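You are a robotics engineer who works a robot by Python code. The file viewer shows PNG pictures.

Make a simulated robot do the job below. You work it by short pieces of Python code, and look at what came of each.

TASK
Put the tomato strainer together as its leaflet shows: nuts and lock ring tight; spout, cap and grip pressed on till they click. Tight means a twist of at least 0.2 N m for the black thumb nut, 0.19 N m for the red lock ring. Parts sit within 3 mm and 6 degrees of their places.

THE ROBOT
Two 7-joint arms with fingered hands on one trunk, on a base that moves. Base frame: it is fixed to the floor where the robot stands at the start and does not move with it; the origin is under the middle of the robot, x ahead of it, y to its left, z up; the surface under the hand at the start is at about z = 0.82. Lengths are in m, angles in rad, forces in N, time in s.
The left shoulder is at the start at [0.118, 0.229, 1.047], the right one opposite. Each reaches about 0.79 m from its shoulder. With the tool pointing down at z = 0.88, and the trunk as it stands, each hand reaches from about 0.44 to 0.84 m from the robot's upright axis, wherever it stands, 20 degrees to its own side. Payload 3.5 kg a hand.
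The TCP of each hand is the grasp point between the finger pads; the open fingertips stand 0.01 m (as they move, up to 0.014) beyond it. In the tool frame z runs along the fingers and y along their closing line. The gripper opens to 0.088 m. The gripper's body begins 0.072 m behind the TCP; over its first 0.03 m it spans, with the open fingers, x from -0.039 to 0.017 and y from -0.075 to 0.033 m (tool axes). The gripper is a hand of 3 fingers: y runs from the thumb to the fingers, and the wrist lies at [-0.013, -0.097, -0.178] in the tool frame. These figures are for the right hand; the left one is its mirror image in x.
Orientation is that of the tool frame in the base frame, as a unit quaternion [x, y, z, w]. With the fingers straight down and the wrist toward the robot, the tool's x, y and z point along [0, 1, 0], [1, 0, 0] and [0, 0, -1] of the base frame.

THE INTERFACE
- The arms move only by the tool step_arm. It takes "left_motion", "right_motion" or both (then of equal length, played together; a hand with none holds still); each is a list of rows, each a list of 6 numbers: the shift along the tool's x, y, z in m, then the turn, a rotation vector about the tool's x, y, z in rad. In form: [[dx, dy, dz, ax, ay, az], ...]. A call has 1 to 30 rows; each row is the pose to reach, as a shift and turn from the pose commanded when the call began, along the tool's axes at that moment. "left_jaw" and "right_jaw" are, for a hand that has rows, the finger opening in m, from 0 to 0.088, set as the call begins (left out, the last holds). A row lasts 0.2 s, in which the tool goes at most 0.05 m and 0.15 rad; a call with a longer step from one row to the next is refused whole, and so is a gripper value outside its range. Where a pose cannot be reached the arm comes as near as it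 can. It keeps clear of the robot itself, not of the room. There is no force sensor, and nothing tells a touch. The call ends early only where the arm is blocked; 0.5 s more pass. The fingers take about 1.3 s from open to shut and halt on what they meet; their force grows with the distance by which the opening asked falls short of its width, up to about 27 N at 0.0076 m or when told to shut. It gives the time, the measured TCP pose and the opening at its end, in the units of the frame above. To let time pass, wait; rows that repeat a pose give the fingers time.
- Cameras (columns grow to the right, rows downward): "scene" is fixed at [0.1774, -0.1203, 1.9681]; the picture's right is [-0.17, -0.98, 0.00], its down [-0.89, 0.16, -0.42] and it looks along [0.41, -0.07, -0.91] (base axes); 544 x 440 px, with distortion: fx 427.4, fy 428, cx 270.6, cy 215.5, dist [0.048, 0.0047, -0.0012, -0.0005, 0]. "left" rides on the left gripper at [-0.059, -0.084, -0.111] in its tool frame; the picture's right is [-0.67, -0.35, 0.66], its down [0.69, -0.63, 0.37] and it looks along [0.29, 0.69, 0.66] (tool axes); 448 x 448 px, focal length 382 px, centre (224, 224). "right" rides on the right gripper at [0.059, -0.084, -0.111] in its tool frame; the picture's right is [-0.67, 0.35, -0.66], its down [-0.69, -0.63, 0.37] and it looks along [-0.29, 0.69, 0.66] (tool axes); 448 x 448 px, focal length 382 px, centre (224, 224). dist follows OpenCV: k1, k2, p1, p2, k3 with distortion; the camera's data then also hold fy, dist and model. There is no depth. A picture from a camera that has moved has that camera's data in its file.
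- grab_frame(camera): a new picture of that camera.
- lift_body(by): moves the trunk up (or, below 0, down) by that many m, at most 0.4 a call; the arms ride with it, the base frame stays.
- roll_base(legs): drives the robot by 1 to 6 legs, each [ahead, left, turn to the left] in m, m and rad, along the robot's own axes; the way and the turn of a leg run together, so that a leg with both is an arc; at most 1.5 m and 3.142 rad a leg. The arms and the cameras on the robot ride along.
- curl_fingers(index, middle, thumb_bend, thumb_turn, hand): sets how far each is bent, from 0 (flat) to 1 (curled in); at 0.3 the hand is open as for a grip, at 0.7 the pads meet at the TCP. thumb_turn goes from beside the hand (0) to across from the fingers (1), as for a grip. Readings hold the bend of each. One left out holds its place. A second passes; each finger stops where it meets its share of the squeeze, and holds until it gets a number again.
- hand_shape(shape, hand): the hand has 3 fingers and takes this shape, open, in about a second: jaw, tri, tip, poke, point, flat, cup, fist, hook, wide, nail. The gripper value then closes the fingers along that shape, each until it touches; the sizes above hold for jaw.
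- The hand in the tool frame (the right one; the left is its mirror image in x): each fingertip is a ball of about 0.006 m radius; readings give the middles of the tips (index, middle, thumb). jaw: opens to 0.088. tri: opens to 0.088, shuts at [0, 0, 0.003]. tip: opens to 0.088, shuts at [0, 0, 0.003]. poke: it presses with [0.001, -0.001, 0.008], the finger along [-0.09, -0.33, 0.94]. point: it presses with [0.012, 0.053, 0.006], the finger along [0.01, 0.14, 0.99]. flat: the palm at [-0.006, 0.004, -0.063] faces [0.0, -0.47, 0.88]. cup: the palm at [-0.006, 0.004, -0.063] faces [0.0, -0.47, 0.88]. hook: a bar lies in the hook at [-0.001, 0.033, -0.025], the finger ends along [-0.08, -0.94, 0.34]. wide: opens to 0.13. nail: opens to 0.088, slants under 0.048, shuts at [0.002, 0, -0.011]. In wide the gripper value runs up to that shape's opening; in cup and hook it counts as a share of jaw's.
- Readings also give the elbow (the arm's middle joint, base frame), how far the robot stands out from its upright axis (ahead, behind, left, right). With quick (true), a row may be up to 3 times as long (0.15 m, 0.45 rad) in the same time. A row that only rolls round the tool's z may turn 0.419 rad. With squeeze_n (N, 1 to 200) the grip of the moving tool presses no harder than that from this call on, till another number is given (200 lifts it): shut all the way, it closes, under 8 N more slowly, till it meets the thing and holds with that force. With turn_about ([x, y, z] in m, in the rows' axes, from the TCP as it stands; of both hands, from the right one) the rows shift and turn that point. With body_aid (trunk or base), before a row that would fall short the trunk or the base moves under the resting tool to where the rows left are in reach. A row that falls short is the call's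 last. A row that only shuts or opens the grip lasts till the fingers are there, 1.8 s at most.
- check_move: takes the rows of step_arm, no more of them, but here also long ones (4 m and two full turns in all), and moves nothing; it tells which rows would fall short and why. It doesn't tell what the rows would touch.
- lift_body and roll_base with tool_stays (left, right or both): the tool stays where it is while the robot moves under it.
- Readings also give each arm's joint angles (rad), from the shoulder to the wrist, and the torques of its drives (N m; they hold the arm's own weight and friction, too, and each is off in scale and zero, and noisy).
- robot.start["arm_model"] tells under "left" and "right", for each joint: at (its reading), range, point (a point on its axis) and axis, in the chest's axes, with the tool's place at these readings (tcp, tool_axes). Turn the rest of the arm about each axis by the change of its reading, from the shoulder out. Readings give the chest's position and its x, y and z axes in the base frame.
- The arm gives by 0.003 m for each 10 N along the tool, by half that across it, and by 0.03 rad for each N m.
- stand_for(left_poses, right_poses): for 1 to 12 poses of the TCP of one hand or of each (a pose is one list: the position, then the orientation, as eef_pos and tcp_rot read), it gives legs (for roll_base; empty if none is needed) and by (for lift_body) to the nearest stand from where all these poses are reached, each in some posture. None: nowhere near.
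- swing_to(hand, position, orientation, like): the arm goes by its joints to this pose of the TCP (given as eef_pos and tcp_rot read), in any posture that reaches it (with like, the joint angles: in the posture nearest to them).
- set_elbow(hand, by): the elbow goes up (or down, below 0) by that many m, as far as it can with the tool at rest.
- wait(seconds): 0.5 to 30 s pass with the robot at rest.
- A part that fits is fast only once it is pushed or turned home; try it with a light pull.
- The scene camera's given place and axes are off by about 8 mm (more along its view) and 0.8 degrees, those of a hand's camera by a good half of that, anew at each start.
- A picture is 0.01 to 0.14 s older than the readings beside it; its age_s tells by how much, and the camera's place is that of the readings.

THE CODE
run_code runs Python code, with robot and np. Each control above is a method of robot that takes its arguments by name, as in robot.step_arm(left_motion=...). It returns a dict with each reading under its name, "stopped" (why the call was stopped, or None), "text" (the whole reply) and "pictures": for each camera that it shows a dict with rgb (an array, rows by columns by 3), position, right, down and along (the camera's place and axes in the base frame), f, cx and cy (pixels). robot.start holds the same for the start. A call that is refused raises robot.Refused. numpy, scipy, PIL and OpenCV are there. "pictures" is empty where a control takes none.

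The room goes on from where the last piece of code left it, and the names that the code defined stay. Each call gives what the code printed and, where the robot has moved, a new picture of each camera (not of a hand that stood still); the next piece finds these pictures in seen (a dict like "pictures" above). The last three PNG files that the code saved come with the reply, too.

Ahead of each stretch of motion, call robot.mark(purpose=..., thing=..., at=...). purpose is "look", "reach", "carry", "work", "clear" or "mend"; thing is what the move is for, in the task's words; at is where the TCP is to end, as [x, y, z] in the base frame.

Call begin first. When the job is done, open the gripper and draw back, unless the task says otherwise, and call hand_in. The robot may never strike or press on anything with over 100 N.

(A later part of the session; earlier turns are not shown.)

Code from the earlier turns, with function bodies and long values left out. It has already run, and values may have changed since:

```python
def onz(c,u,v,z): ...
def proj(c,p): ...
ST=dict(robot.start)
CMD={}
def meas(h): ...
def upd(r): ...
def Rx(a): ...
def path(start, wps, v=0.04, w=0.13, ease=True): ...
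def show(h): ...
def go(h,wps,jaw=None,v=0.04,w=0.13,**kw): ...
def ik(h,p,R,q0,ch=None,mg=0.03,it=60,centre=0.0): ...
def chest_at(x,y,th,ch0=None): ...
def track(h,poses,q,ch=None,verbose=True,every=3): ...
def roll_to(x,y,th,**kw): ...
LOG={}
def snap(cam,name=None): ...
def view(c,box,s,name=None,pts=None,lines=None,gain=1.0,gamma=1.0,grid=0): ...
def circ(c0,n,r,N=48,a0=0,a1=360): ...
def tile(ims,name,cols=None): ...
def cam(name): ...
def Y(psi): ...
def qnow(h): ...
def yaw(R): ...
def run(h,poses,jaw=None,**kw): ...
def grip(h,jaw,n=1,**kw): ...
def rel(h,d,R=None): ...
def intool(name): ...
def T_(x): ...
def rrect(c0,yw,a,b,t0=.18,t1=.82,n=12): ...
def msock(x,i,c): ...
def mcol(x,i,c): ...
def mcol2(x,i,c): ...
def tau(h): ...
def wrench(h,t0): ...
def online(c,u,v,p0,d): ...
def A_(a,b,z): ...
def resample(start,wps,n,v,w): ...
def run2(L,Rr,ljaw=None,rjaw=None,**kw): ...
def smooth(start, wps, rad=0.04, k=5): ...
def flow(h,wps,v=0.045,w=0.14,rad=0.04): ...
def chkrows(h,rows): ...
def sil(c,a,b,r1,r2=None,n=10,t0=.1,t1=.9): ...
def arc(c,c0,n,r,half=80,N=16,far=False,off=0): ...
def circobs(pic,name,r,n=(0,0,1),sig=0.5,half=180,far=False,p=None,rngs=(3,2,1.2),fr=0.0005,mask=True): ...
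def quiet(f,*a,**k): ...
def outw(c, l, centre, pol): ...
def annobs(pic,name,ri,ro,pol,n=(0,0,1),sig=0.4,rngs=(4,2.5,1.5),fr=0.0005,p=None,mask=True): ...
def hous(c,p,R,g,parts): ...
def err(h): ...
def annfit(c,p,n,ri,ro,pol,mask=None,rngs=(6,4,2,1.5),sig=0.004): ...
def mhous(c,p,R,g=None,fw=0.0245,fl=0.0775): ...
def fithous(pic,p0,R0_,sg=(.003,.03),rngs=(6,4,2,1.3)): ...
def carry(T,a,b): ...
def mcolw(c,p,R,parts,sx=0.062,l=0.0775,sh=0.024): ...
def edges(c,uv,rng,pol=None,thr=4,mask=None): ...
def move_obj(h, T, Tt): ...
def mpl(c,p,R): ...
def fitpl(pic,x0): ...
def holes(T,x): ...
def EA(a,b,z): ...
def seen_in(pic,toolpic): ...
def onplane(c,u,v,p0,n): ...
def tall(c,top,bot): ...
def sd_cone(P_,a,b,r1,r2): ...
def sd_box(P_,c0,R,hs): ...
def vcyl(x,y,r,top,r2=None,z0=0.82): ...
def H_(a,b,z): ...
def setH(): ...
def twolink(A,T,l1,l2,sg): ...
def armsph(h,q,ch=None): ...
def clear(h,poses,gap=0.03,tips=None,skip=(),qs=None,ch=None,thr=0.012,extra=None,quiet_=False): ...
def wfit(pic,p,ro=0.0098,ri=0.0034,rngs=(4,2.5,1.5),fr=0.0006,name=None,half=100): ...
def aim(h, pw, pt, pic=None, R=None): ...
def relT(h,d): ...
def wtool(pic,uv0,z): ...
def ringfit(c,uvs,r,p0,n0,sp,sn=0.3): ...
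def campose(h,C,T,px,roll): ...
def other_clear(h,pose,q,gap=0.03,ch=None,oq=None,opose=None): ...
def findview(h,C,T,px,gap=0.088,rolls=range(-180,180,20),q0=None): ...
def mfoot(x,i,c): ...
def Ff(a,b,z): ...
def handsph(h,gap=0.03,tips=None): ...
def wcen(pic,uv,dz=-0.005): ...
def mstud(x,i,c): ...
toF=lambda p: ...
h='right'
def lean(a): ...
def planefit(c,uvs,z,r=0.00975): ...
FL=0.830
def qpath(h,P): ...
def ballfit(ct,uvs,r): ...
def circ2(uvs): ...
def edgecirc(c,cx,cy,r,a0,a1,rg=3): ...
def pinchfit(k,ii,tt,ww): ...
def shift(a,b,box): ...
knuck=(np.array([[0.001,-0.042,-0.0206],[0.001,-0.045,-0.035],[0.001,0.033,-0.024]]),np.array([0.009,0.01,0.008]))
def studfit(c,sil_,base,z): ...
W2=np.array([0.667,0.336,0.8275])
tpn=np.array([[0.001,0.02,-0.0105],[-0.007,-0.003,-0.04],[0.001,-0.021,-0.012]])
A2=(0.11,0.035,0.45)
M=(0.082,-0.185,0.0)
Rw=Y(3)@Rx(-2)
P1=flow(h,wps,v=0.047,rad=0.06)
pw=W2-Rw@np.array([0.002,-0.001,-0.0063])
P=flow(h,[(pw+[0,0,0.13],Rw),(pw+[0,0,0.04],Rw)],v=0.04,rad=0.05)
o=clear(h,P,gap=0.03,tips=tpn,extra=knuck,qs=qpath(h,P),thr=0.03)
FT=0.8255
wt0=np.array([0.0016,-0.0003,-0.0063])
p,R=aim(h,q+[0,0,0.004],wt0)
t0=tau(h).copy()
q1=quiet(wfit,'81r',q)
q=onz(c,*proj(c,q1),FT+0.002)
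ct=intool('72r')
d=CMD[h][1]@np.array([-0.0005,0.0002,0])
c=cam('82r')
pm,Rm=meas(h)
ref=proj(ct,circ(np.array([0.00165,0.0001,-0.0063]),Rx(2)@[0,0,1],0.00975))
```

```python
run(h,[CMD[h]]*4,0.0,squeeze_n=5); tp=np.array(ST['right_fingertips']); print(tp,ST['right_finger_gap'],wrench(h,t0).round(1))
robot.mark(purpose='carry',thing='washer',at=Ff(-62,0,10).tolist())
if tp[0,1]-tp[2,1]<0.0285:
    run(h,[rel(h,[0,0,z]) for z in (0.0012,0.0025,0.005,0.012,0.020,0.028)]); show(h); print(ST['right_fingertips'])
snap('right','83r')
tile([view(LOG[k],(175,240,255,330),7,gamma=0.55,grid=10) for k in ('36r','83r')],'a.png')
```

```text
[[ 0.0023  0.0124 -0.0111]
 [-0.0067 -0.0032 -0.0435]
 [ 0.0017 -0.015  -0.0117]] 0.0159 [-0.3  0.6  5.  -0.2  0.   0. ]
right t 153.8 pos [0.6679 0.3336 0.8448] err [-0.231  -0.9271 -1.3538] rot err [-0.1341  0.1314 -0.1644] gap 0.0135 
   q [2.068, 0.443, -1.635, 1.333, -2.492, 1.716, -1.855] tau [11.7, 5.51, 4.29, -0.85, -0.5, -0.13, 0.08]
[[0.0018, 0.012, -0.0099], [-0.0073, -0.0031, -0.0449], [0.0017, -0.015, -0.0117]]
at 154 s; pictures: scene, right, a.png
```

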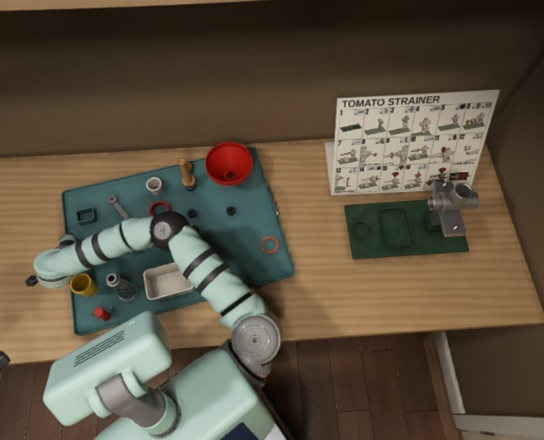

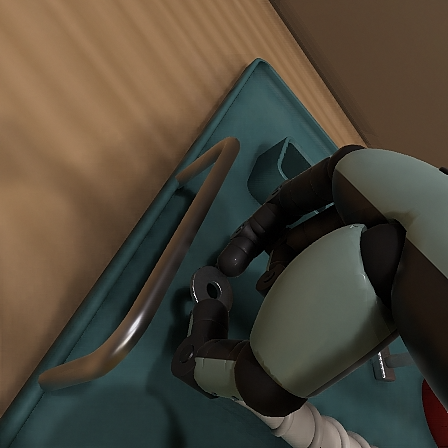

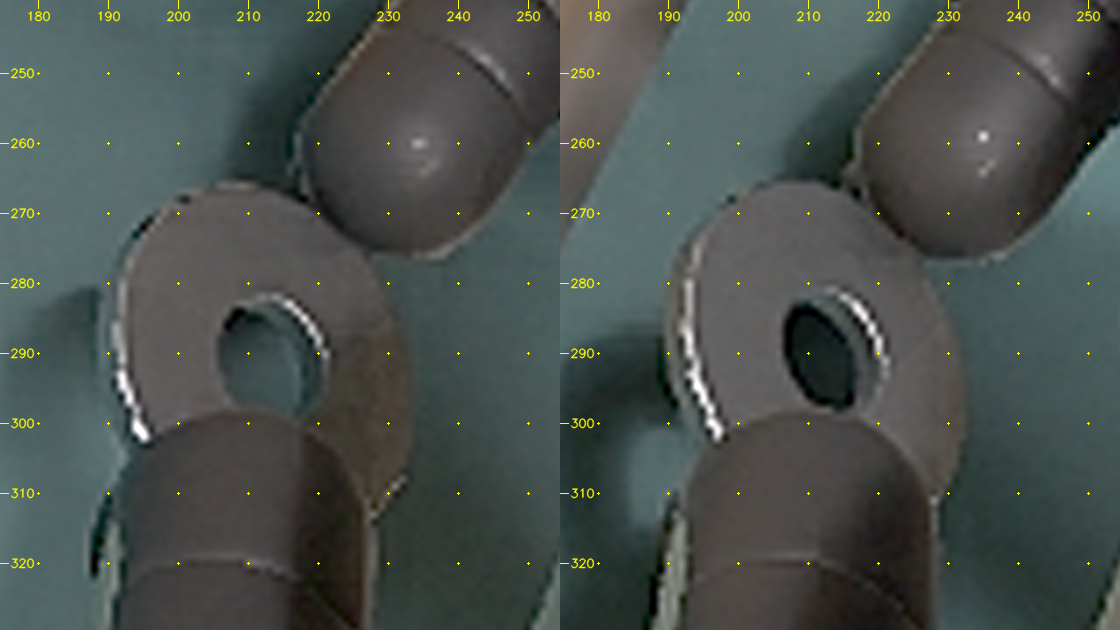

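```python
wt=np.array([0.0023,-0.0016,-0.0063])
Rs=Y(-92)@Rx(-2)
ps=Ff(-62,0,17.5+8+2)-Rs@wt+np.array([0.0005,0.0003,-0.001])
P=flow(h,[(CMD[h][0]+[0,0,0.11],Rw),(np.array([0.64,0.29,1.085]),Y(-8)@Rx(-2))],v=0.04,rad=0.05)
o=clear(h,P,gap=0.015,tips=tpn,extra=knuck,qs=qpath(h,P),thr=0.03)
run(h,P,squeeze_n=3); print(ST['right_fingertips'])
roll_to(*M)
wps=[(ps+EA(0,0.10,0.09),Y(-80)@Rx(-2)),(ps+EA(0,0.01,0.03),Rs),(ps+[0,0,0.01],Rs),(ps,Rs)]
P=flow(h,wps,v=0.042,rad=0.05); P=P[:-1]+[(ps+[0,0,0.005],Rs),P[-1]]
qs=qpath(h,P); o=clear(h,P,gap=0.015,tips=tpn,extra=knuck,qs=qs,thr=0.03); print(qs[-1].round(2))
if o[0][0]>6 and chkrows(h,P): run(h,P)
show(h); print(ST['right_fingertips'])
snap('right','84r'); c=cam('84r'); pm,Rm=meas(h)
view(c,(160,250,245,335),11,'a.png',gamma=0.5,grid=5)
foot2=np.array([Ff(-20,24.7,0),Ff(-74.7,24.7,0),Ff(-74.7,-24.7,0),Ff(-20,-24.7,0)])
L=[(proj(c,foot2),2),(proj(c,circ(Ff(-62,0,0),[0,0,1],0.0036)),2),(proj(c,circ(Ff(-62,0,17.5),[0,0,1],0.003)),2)]
view(c,(70,220,270,420),5,'b.png',gamma=0.5,grid=10,lines=L);
```

```text
clear: [(23.6, 'handleL', 0, 'thumbtip'), (26.4, 'cup', 0, 'held')]
[[0.0013, 0.0106, -0.0098], [-0.0073, -0.0031, -0.0449], [0.0017, -0.015, -0.0117]]
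base [0.0846, -0.1874, 0.01] stands [0.633, 0.261, 0.533, 0.29] t 158.1
clear: [(23.6, 'inlet', 15, 'palm'), (25.0, 'plate', 15, 'thumbtip')]
[ 2.95  1.86 -2.47  2.04 -2.84  2.58 -2.09]
right 16 rows: right hand would fall short: row 12, 13, 14, 15, 16 (row 12: joint 1, 5, 6 at its end (1 is at the shoulder); short by 0.02 m and 0.035 rad; another posture of the arm reaches the last pose; with body_aid the robot looks for a place from which the rows are in reach)
right t 158.1 pos [ 0.6769 -0.1797  1.084 ] err [0. 0. 0.] rot err [0. 0. 0.] gap 0.0128 
   q [2.564, 0.564, -1.677, 1.234, -2.213, 2.089, -2.175] tau [10.04, 5.96, 2.94, -2.38, -0.5, -0.25, 0.0]
[[0.0013, 0.0106, -0.0098], [-0.0073, -0.0031, -0.0449], [0.0017, -0.015, -0.0117]]
at 158 s; pictures: scene, right, left, a.png, b.png
```

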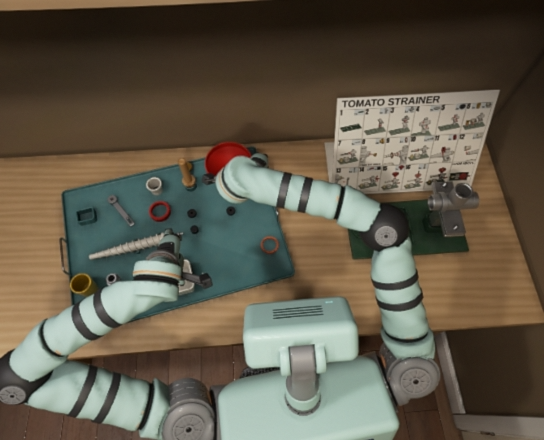

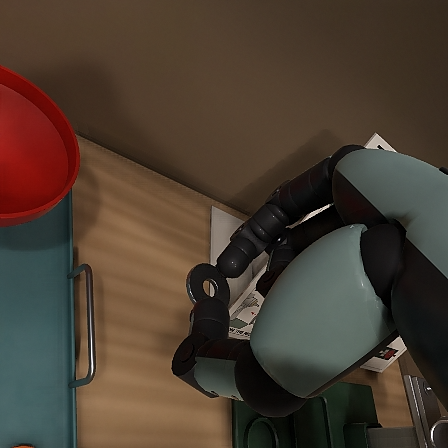

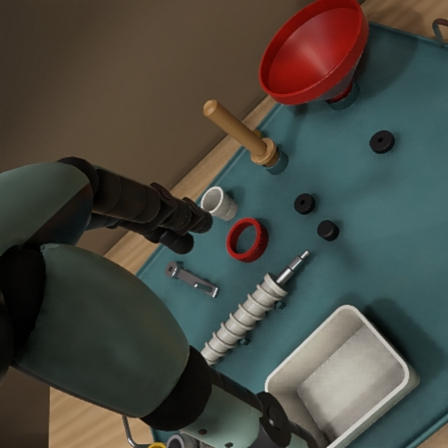

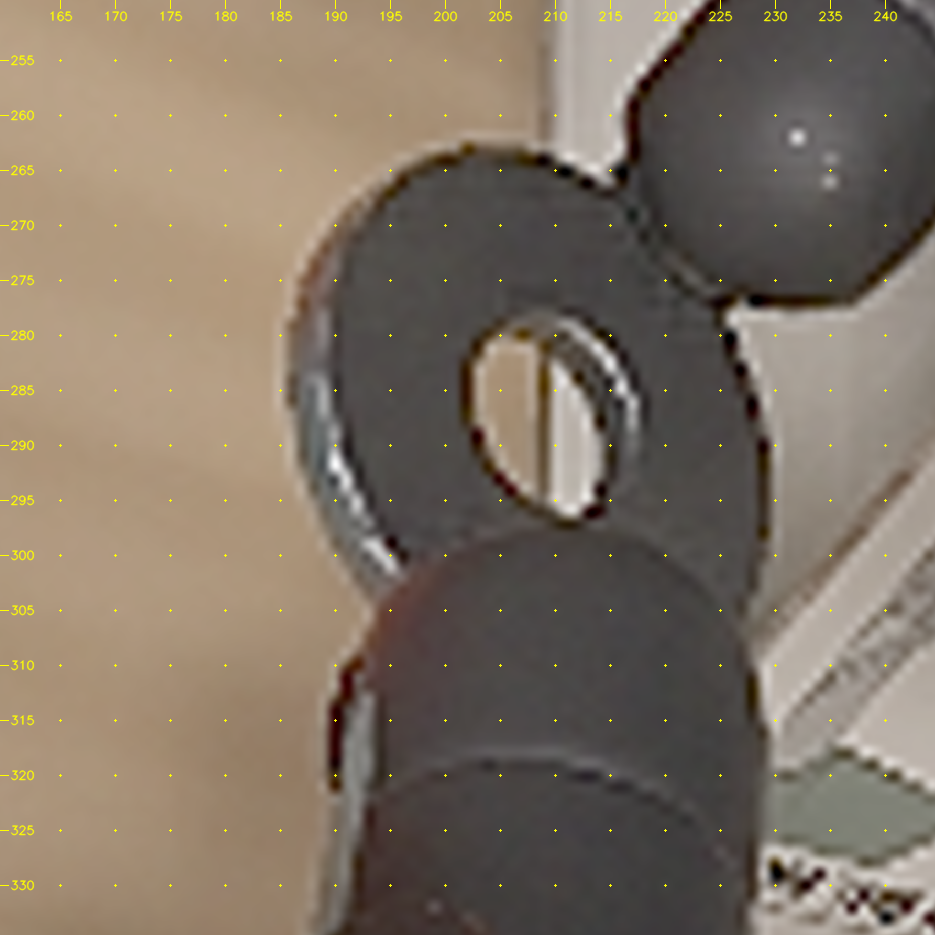

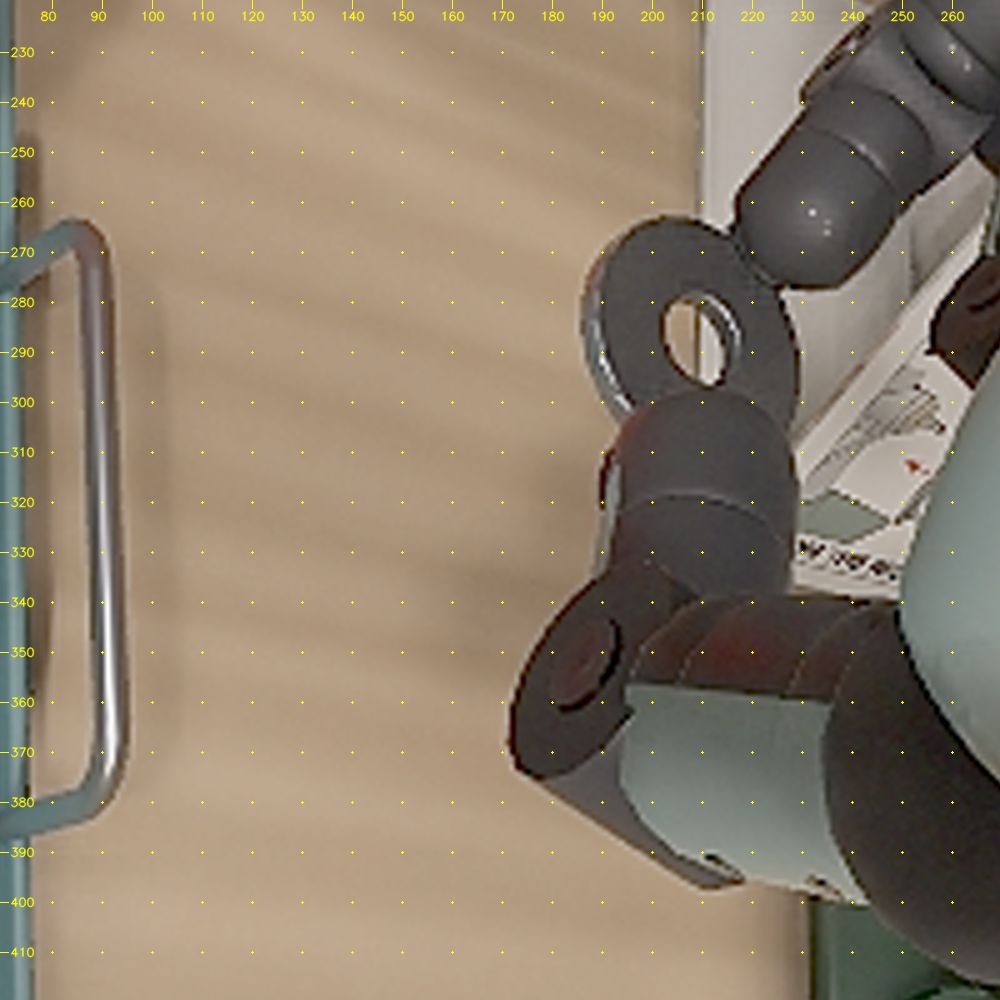

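```python
print(ST['trunk travel left (down, up)'])
def scan(h,pt,b,psis,q0,dz=0):
    ch=chest_at(*b); ch=(ch[0]+[0,0,dz],ch[1]); out=[]; res={}
    for seq in (psis[len(psis)//2:],psis[:len(psis)//2][::-1]):
        q=res.get(psis[len(psis)//2],q0)
        for s in seq:
            q2,e=ik(h,pt,Y(s),q,ch,mg=0.02,centre=0.05,it=60)
            if e>1e-3: break
            q=q2; res[s]=q; out.append(s)
    return (min(out),max(out)) if out else None
q0=np.array([2.35,1.57,-1.93,1.6,-2.6,2.2,-2.0]); psis=list(range(-170,11,10))
for b in [(0.085,-0.187,0.0),(0.03,-0.187,0),(-0.02,-0.187,0),(0.03,-0.24,0),(-0.02,-0.26,0),(0.03,-0.187,-0.25),(0.0,-0.22,-0.3),(0.05,-0.14,-0.2),(0.05,-0.12,0.0)]:
    print(b,'near',scan(h,Ff(-62,0,18),b,psis,q0),'far',scan(h,Ff(62,0,18),b,psis,q0),'near hi',scan(h,Ff(-62,0,60),b,psis,q0))
```

```text
[-0.113, 0.341]
(0.085, -0.187, 0.0) near (-90, -20) far (-160, -20) near hi (-170, -20)
(0.03, -0.187, 0) near (-170, -10) far (-140, -20) near hi (-160, -20)
(-0.02, -0.187, 0) near (-170, -10) far (-110, -20) near hi (-150, -20)
(0.03, -0.24, 0) near (-170, -10) far (-140, -10) near hi (-170, -10)
(-0.02, -0.26, 0) near (-170, 0) far (-120, -10) near hi (-160, -10)
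(0.03, -0.187, -0.25) near (-170, -10) far (-110, -20) near hi (-160, -10)
(0.0, -0.22, -0.3) near (-160, -10) far (-90, -20) near hi (-150, -10)
(0.05, -0.14, -0.2) near (-170, -20) far (-120, -20) near hi (-160, -20)
(0.05, -0.12, 0.0) near (-170, -20) far (-130, -30) near hi (-150, -30)
at 158 s; pictures: none, as the robot has not moved
```

```python
M2=(0.035,-0.187,0.0)
roll_to(*M2)
wt=np.array([0.0035,-0.0016,-0.0063])
Rs=Y(-88)@Rx(-2)
ps=Ff(-62,0,17.5+8+2)-Rs@wt+np.array([0.0005,0.0003,-0.001])
wps=[(ps+EA(0,0.10,0.09),Y(-78)@Rx(-2)),(ps+EA(0,0.01,0.03),Rs),(ps+[0,0,0.01],Rs),(ps,Rs)]
P=flow(h,wps,v=0.042,rad=0.05); P=P[:-1]+[(ps+[0,0,0.005],Rs),P[-1]]
qs=qpath(h,P); o=clear(h,P,gap=0.015,tips=tpn,extra=knuck,qs=qs,thr=0.03); print(qs[-1].round(2))
if o[0][0]>6 and chkrows(h,P): run(h,P)
show(h); print(ST['right_fingertips'])
snap('right','85r'); c=cam('85r'); pm,Rm=meas(h)
view(c,(160,250,245,335),11,'a.png',gamma=0.5,grid=5)
L=[(proj(c,foot2),2),(proj(c,circ(Ff(-62,0,0),[0,0,1],0.0036)),2),(proj(c,circ(Ff(-62,0,17.5),[0,0,1],0.003)),2)]
view(c,(70,220,270,420),5,'b.png',gamma=0.5,grid=10,lines=L);
```

```text
base [0.0364, -0.1858, -0.001] stands [0.633, 0.253, 0.533, 0.29] t 159.6
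clear: [(23.5, 'inlet', 14, 'palm'), (25.0, 'plate', 14, 'thumbtip'), (28.7, 'barrel', 14, 'index')]
[ 2.46  1.78 -1.98  1.93 -2.75  2.42 -2.07]
right 15 rows: every row is in reach
right t 163.7 pos [ 0.5082 -0.6653  0.9753] err [ 0.2659 -1.9098 -1.9597] rot err [-0.063   0.0349  0.0618] gap 0.0001 
   q [2.665, 1.782, -2.215, 1.943, -2.705, 2.365, -2.028] tau [5.79, -7.49, 4.55, -0.97, -0.44, -0.22, 0.06]
[[0.0043, 0.0012, -0.0094], [-0.0073, -0.0028, -0.0437], [0.0019, -0.0056, -0.0123]]
at 164 s; pictures: scene, right, left, a.png, b.png
```

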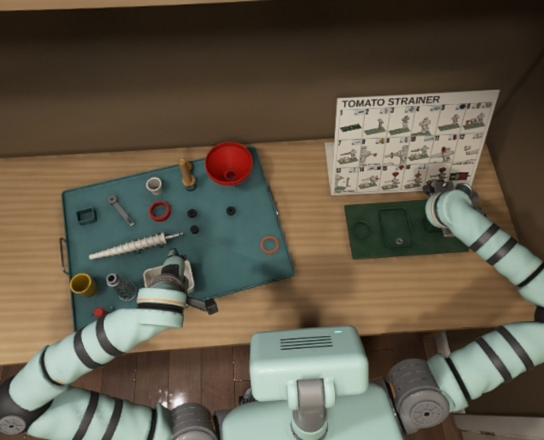

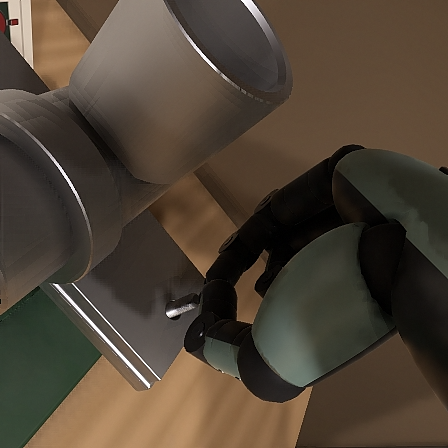

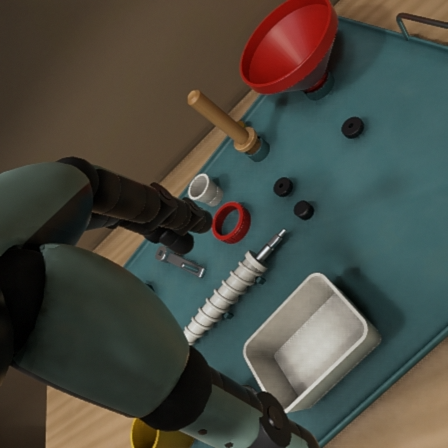

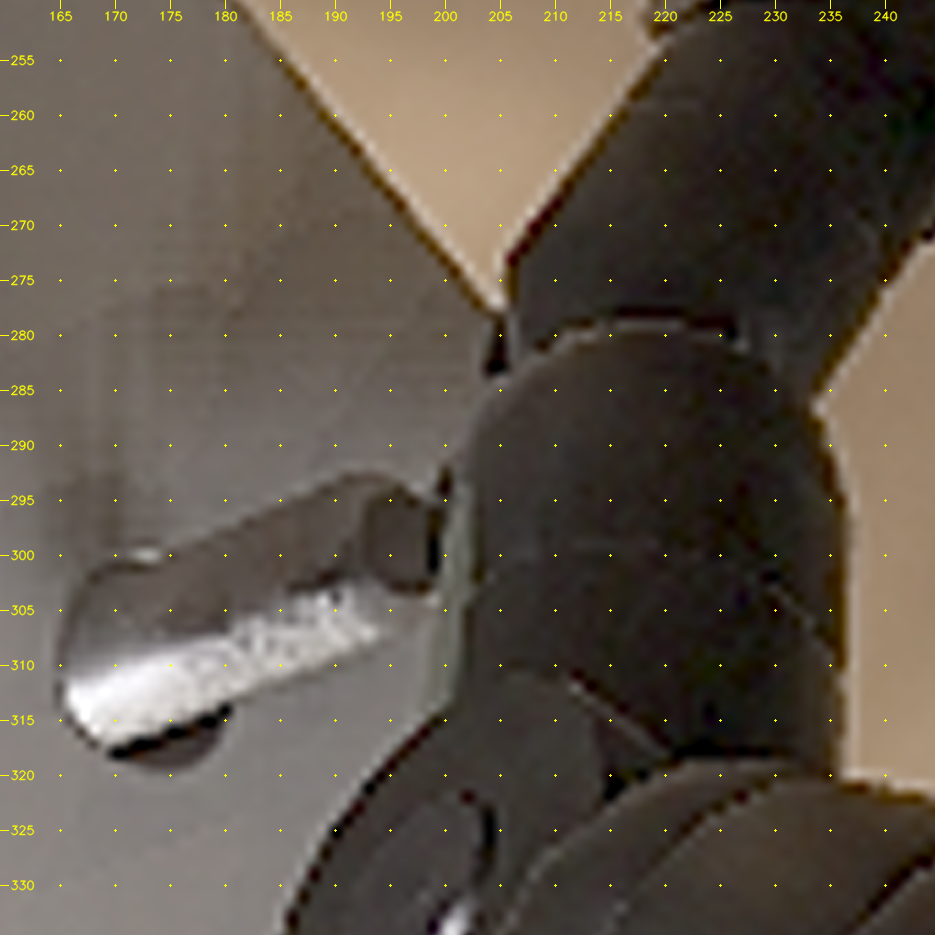

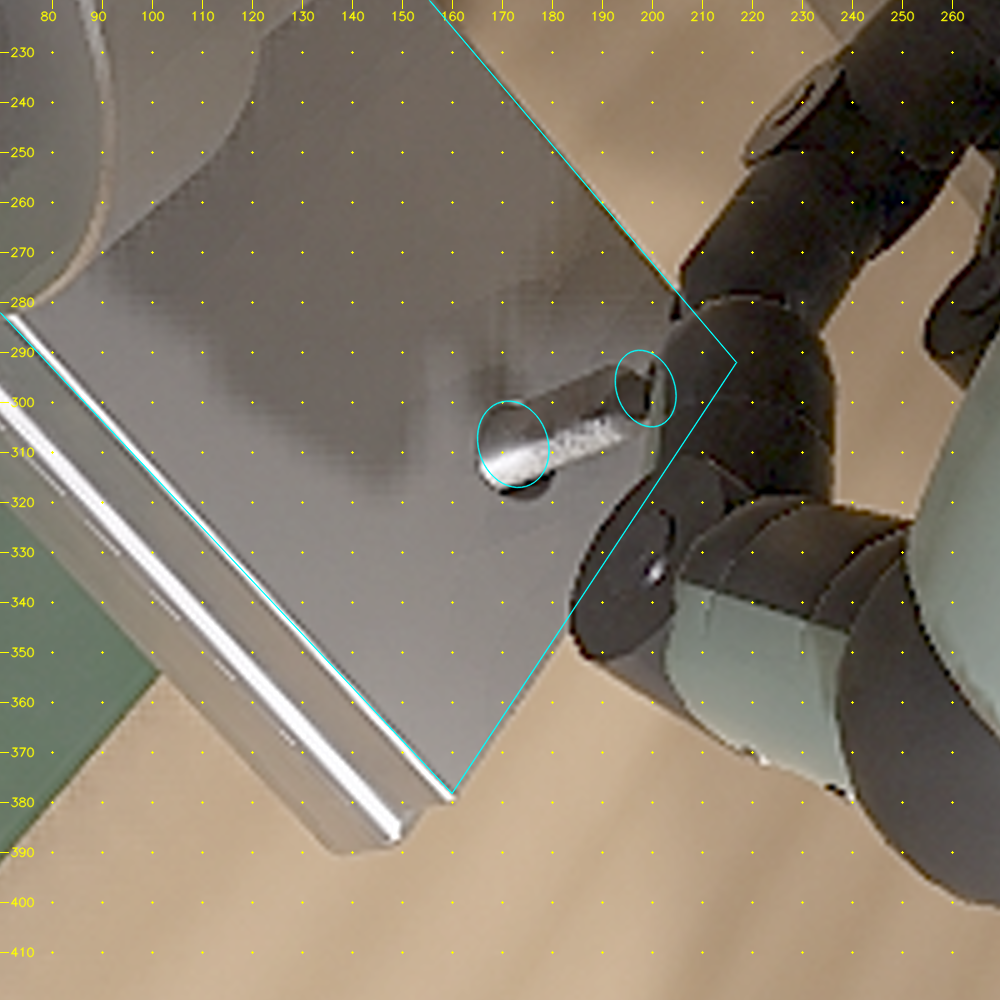

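```python
snap('scene','85s'); cs=cam('85s')
view(cs,(370,200,430,260),14,'a.png',gamma=0.6,grid=10)
print(toF(onz(cs,399.3,241,FL+0.002)))
```

```text
[ -42.8987  104.2166 -125.    ]
at 164 s; pictures: a.png
```

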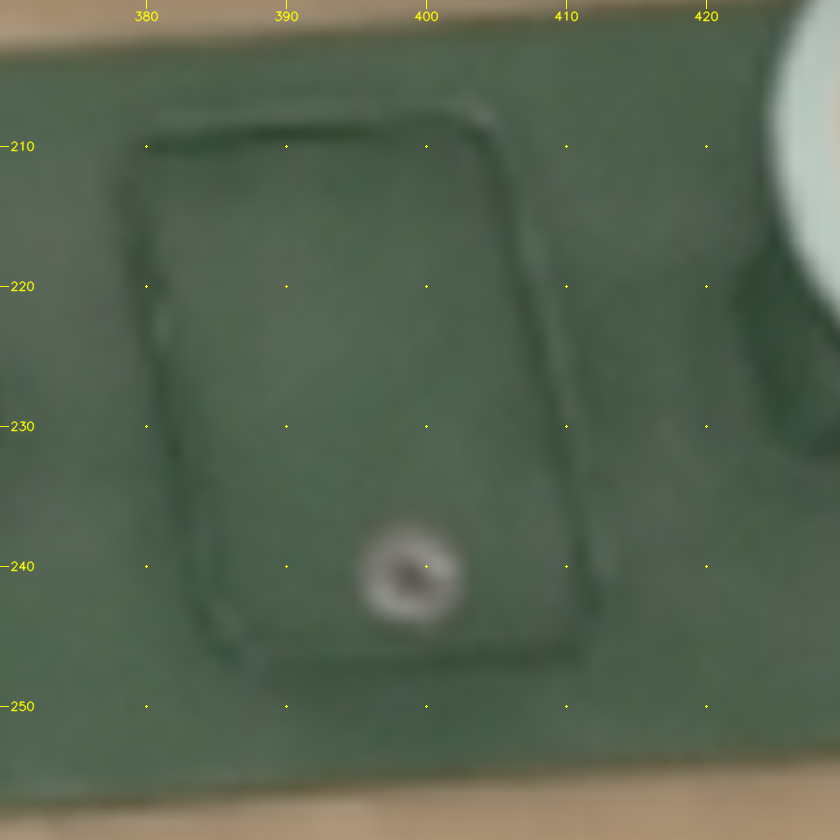

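```python
w2=onz(cs,398.9,240.7,FL+0.002); print(toF(w2))
Rd=Y(-31)@Rx(15); it=np.array([0.0002,0.0262,0.0034])
p1=w2+[0,0,0.0049+0.014]-Rd@it
wps=[(CMD[h][0]+EA(-0.005,0.03,0.015),Y(-85)),(Ff(-66,110,10),Y(-60)@Rx(6)),(p1+[0,0,0.025],Rd)]
P=flow(h,wps,v=0.04,rad=0.04); qs=qpath(h,P); print(len(P),qs[-1].round(2))
o=clear(h,P,gap=0.01,tips=tpn*[1,0.4,1],extra=knuck,qs=qs,thr=0.03)
robot.mark(purpose='mend',thing='washer',at=p1.tolist())
if o[0][0]>5 and chkrows(h,P+[(p1-[0,0,0.016],Rd)]):
    run(h,P,squeeze_n=200); upd(robot.hand_shape(shape='tip',hand='right'))
    run(h,path(CMD[h],[(p1,Rd)],v=0.008),0.04)
show(h); snap('right','86r'); c=cam('86r'); pm,Rm=meas(h); tips=np.array(ST['right_fingertips']); print(tips)
view(c,(130,200,270,340),7,'a.png',gamma=0.6,grid=10,lines=[proj(c,circ(w2,[0,0,1],0.00975))]);
```

```text
[ -41.9103  105.1621 -125.    ]
9 [ 1.96  1.8  -1.61  2.13 -2.16  1.58 -2.28]
clear: [(13.6, 'barrel', 3, 'index'), (17.3, 'collar', 2, 'index'), (24.5, 'inlet', 0, 'index')]
right 10 rows: every row is in reach
right t 169.0 pos [ 0.5204 -0.5464  0.8609] err [-0.8462  0.5907 -0.0652] rot err [ 0.0873  0.165  -0.1257] gap 0.0394 
   q [2.276, 1.773, -2.049, 2.14, -2.155, 1.421, -2.175] tau [5.49, -2.32, 4.52, -0.62, -0.34, -0.25, 0.04]
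[[ 0.0001  0.0247  0.0031]
 [-0.0071 -0.0035 -0.0391]
 [-0.0001 -0.0269  0.0028]]
at 169 s; pictures: scene, right, a.png
```

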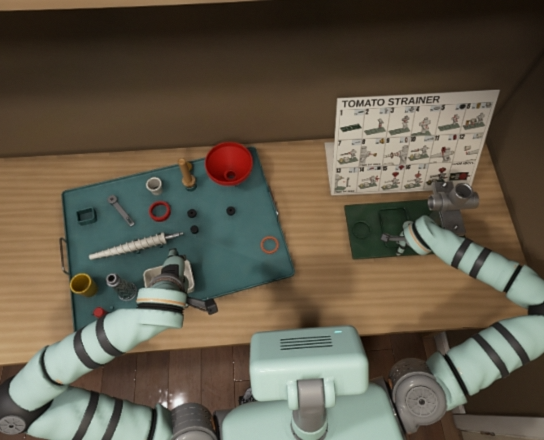

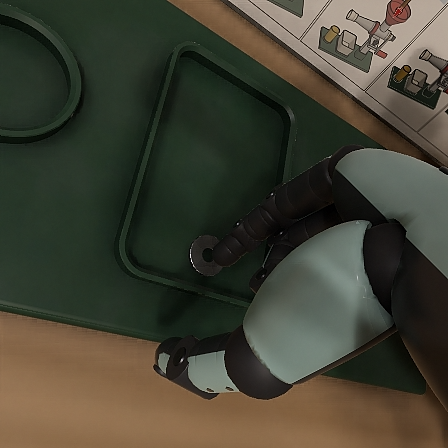

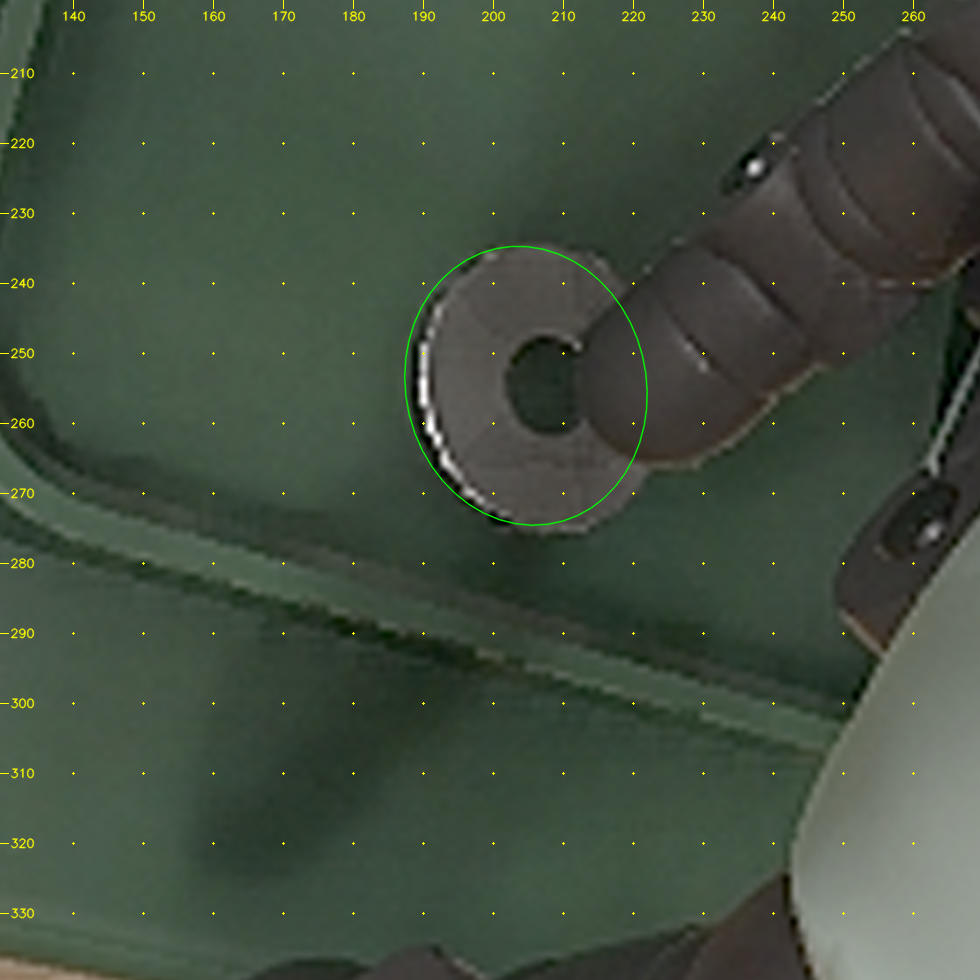

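```python
w=onz(c,208,254.7,FL+0.002); print(toF(w))
it=np.array([0.0,0.0262,0.0034])
p,R=aim(h,w+[0,0,0.00494-0.0018],it)
dd=EA(0.050,0.004,0)
P=[(p+[0,0,0.008],R),(p+[0,0,0.003],R),(p,R)]+path((p,R),[(p+dd,R)],v=0.011)
pe=p+dd; Rn=Y(-31)@Rx(-2); wv=w+dd
hov=wv+[0,0,0.032]
P+=[(pe,R),(pe+[0,0,0.005],R)]+path((pe+[0,0,0.005],R),[(hov,Rn)],v=0.015,w=0.12)
clear(h,P,gap=0.04,tips=tips,thr=0.02,skip=('base','table')); 
run(h,P); show(h)
snap('right','87r'); c=cam('87r'); pm,Rm=meas(h)
view(c,(100,230,260,390),6,'a.png',gamma=0.6,grid=10,lines=[proj(c,circ(wv,[0,0,1],0.00975))]);
```

```text
[ -41.5793  103.5672 -125.    ]
clear: [(18.5, 'barrel', 10, 'flange')]
right t 173.0 pos [ 0.5928 -0.5647  0.8615] err [ 0.2189 -2.2111 -2.5   ] rot err [ 0.353  -0.1155  0.0839] gap 0.0421 
   q [2.185, 1.669, -2.025, 2.07, -2.464, 1.304, -1.937] tau [6.42, 0.06, 4.7, -0.67, -0.4, -0.22, 0.1]
at 173 s; pictures: scene, right, a.png
```

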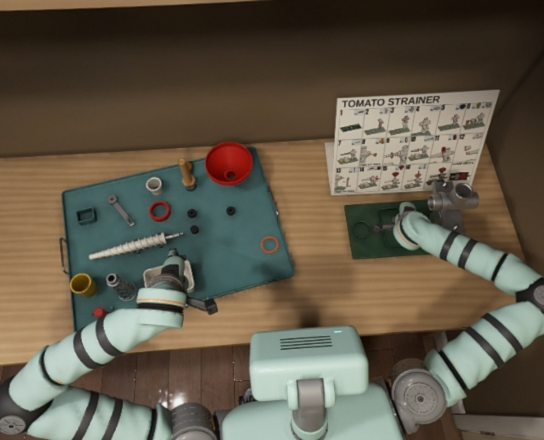

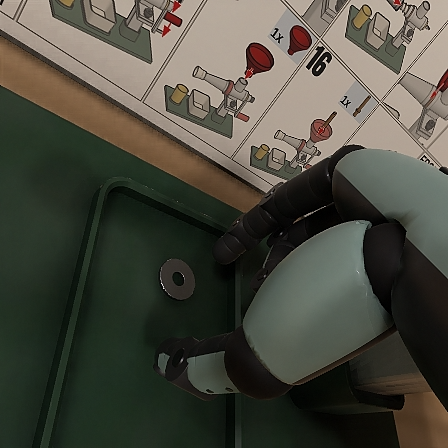

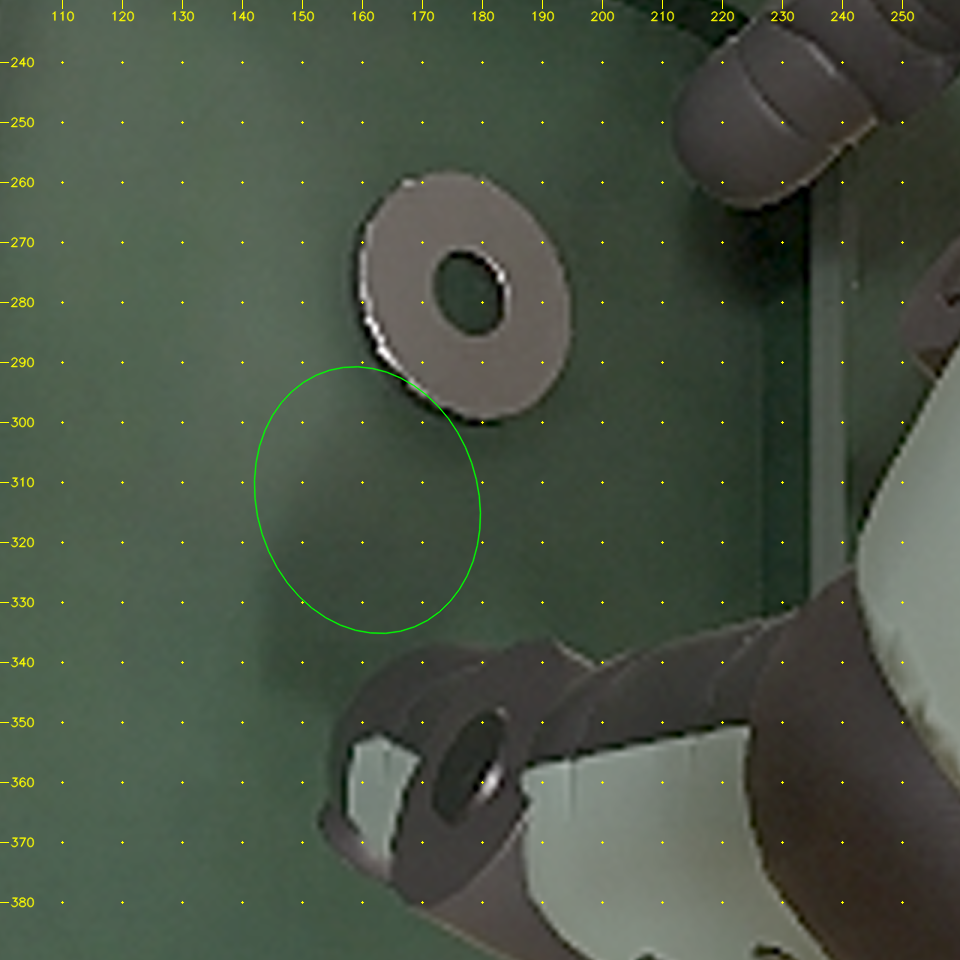

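```python
q=quiet(wfit,'87r',onz(c,178,278.5,FL+0.002)); wv=onz(c,*proj(c,q),FL+0.002); print(toF(q),toF(wv))
print('far wall',[toF(onz(c,u,v,FL+0.007)).round(1) for u,v in [(130,191),(170,206),(200,218)]],'right wall',[toF(onz(c,u,v,FL)).round(1) for u,v in [(226.5,280),(226.5,320)]])
upd(robot.hand_shape(shape='nail',hand='right'))
Rn=Y(-47)@Rx(-2); wt0=np.array([0.0005,0.0,-0.0063])
p,R=aim(h,wv+[0,0,0.005],wt0,R=Rn)
P=path(CMD[h],[(p+[0,0,0.014],R),(p,R)],v=0.008,w=0.1); print(len(P))
o=clear(h,P,gap=0.03,tips=tpn,extra=knuck,qs=qpath(h,P),thr=0.03,skip=('base','table'))
robot.mark(purpose='reach',thing='washer',at=p.tolist())
run(h,P,0.028); show(h); t0=tau(h).copy()
snap('right','88r'); c=cam('88r'); pm,Rm=meas(h)
q1=quiet(wfit,'88r',wv); print('by size',Rm.T@(q1-pm)*1e3); q=onz(c,*proj(c,q1),FL+0.002); print(toF(q),'tool',Rm.T@(q-pm)*1e3,proj(c,q))
view(c,(160,190,310,340),6,'a.png',gamma=0.55,grid=10,lines=[proj(c,circ(q,[0,0,1],0.00975))]);
```

```text
[  26.9278  100.2188 -124.7752] [  27.046   100.0676 -125.    ]
far wall [array([  58.5,  134. , -120. ]), array([  60.4,  111.9, -120. ]), array([  61.6,   93. , -120. ])] right wall [array([  36.2,   67.8, -127. ]), array([  14.3,   67.5, -127. ])]
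6
clear: [(26.4, 'barrel', 0, 'palm')]
right t 175.6 pos [ 0.6092 -0.5717  0.8311] err [-0.6683 -1.4713 -2.0005] rot err [ 0.1564 -0.0115  0.0727] gap 0.0272 
   q [2.128, 1.501, -2.063, 1.951, -2.503, 1.428, -1.679] tau [8.32, 1.44, 4.4, -0.69, -0.46, -0.13, 0.0]
by size [-1.0681 -0.4646 -0.6473]
[  24.8105   99.9761 -125.    ] tool [-0.9218 -0.6701 -0.9245] [210.5893 296.631 ]
at 176 s; pictures: scene, right, a.png
```

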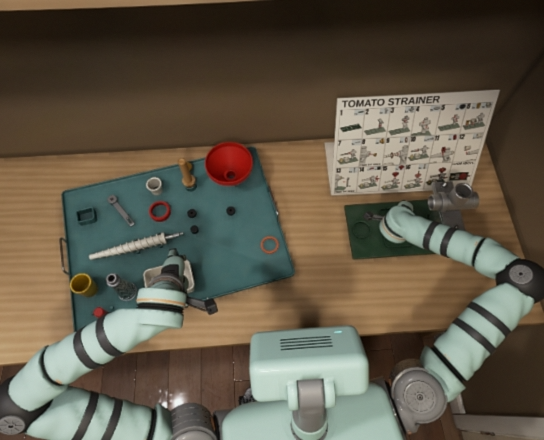

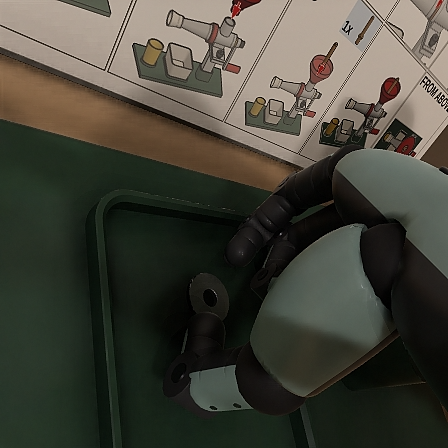

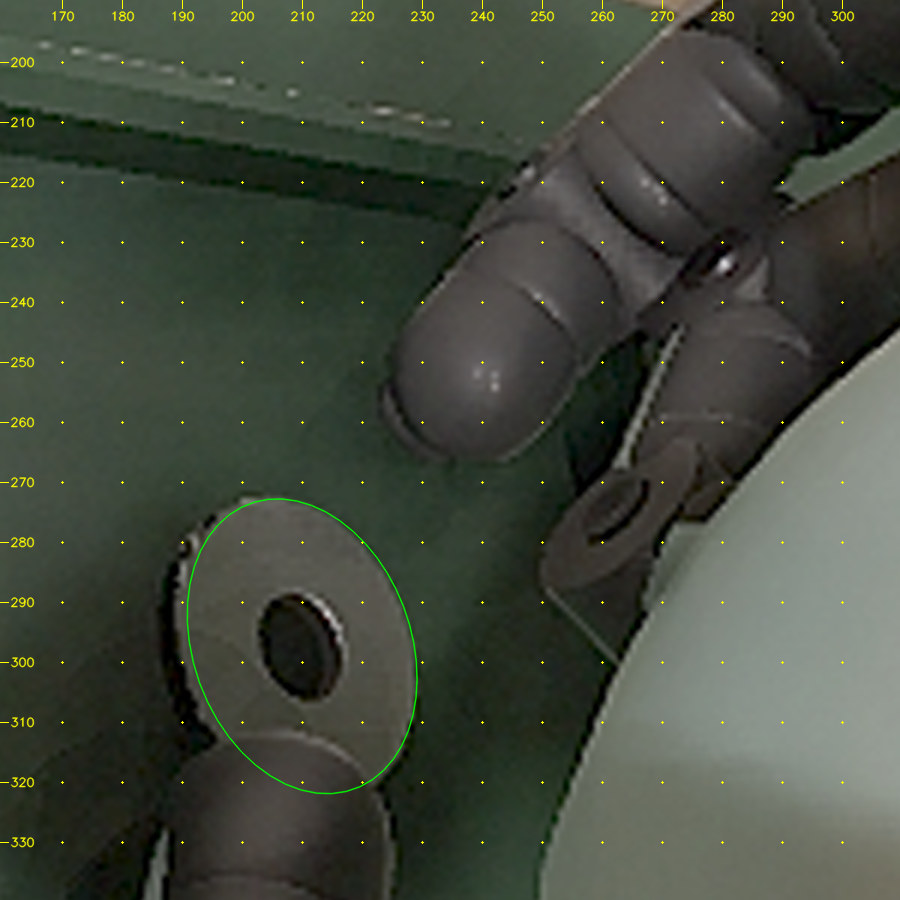

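```python
d=CMD[h][1]@np.array([-0.0012,-0.0003,0]); d[2]=0
run(h,[rel(h,d+[0,0,-0.003]),rel(h,d+[0,0,-0.006]),rel(h,d+[0,0,-0.0083])]); show(h); print(ST['right_fingertips'],wrench(h,t0).round(2))
snap('right','89r'); c=cam('89r'); pm,Rm=meas(h)
q1=quiet(wfit,'89r',onz(c,218,289,FL+0.002)); print(proj(c,q1),onplane(intool('89r'),*proj(c,q1),np.array([0,0,-0.0063]),np.array([0,0,1.]))*1e3)
tile([view(LOG[k],(175,230,265,330),6,gamma=0.6,grid=10,lines=[ref]) for k in ('72r','89r')],'a.png')
```

```text
right t 176.7 pos [ 0.6079 -0.5701  0.8274] err [-0.8862  0.7278  2.5995] rot err [ 0.1338 -0.2667  0.0757] gap 0.0284 
   q [2.114, 1.497, -2.061, 1.95, -2.512, 1.417, -1.663] tau [5.98, 1.11, 2.89, -0.47, 0.12, -0.14, -0.05]
[[0.0011, 0.0198, -0.0112], [-0.0075, -0.0032, -0.0386], [0.0004, -0.0214, -0.0124]] [-1.54  0.59  5.36 -0.23 -0.28 -0.01]
[217.6528 292.069 ] [ 0.0334 -0.8528 -6.3   ]
at 177 s; pictures: scene, right, a.png
```

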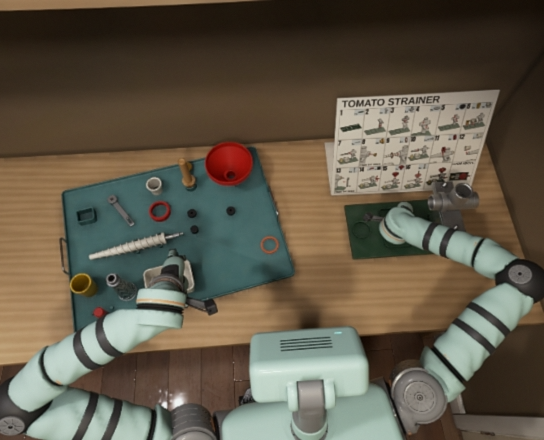

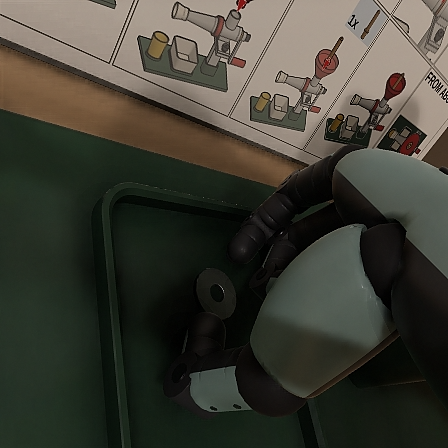

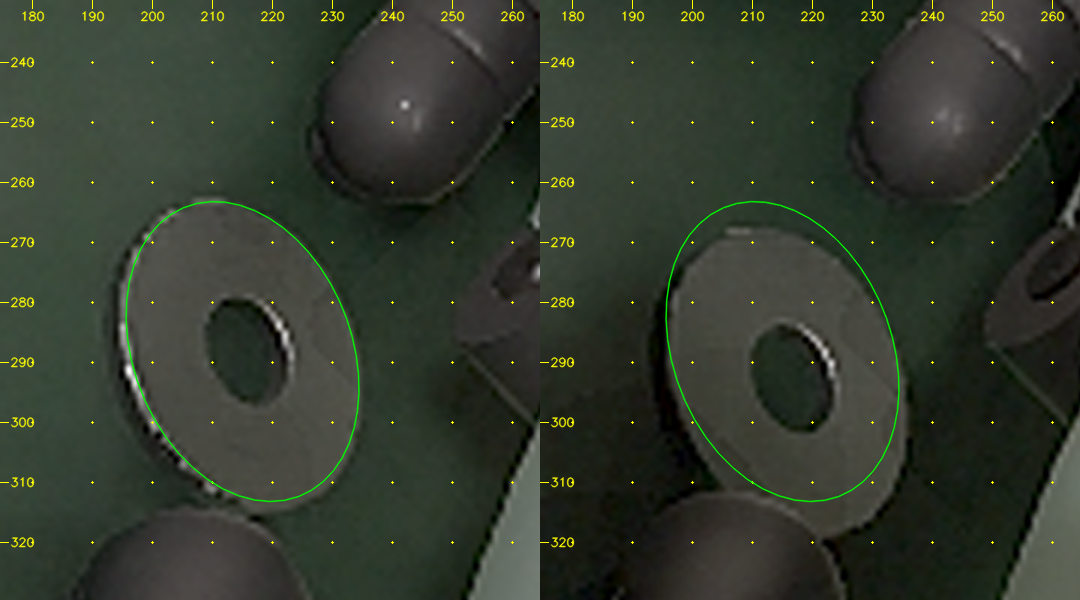

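```python
wt=np.array([0.0015,-0.0018,-0.0063])
Rs=Y(-88)@Rx(-2)
ps=Ff(-62,0,17.5+7+2)-Rs@wt+np.array([0.0,0.001,0.0012])
d=CMD[h][1]@np.array([-0.0003,0,0]); d[2]=0
pc=rel(h,d)
st=(pc[0]+[0,0,0.020],pc[1])
wps=[(Ff(-15,116,-55),Y(-55)@Rx(-2)),(Ff(-64,100,36),Y(-74)@Rx(-2)),(ps+EA(-0.001,0.012,0.016),Rs),(ps+[0,0,0.008],Rs),(ps,Rs)]
PT_=path(st,smooth(st,wps,0.04),v=0.038,w=0.14); PT_=PT_[:-1]+[(ps+EA(0,0.0005,0.006),Rs),PT_[-1]]; print(len(PT_))
qs=track(h,[CMD[h],st]+PT_,qnow(h),verbose=False)[0][2:]
o=clear(h,PT_,gap=0.015,tips=tpn*[1,0.6,1],qs=qs,thr=0.03,extra=knuck); ok=chkrows(h,[rel(h,[0,0,0.01]),st]+PT_)
for p_,R_ in PT_: print(toF(p_).round(0),round(yaw(R_)),end=';')
if ok and o[0][0]>10:
    run(h,[pc]*4,0.0,squeeze_n=5); tp=np.array(ST['right_fingertips']); print(tp,ST['right_finger_gap'])
    robot.mark(purpose='carry',thing='washer',at=ps.tolist())
    run(h,[rel(h,[0,0,z]) for z in (0.0012,0.0025,0.005,0.012,0.020)]); tp=np.array(ST['right_fingertips']); sep=tp[0,1]-tp[2,1]; print('sep',sep)
    snap('right','90r')
    if 0.0235<sep<0.029:
        run(h,PT_,squeeze_n=4); show(h); print(ST['right_fingertips'])
    snap('right','91r'); c=cam('91r'); pm,Rm=meas(h)
    view(c,(160,250,245,335),11,'a.png',gamma=0.5,grid=5)
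    view(LOG['90r'],(175,250,245,320),7,'b.png',gamma=0.5,grid=10)
```

```text
10
clear: [(8.3, 'barrel', 3, 'index'), (21.4, 'collar', 4, 'index'), (21.9, 'inlet', 6, 'index'), (26.2, 'plate', 9, 'indextip')]
right 12 rows: every row is in reach
[ 15. 105. -97.] -49;[ -4. 111. -70.] -53;[-22. 112. -41.] -58;[-39. 108. -11.] -64;[-54. 100.  18.] -71;[-63.  74.  35.] -78;[-64.  39.  37.] -83;[-64.   6.  34.] -88;[-63.  -1.  27.] -88;[-63.  -1.  21.] -88;
at 177 s; pictures: scene
```

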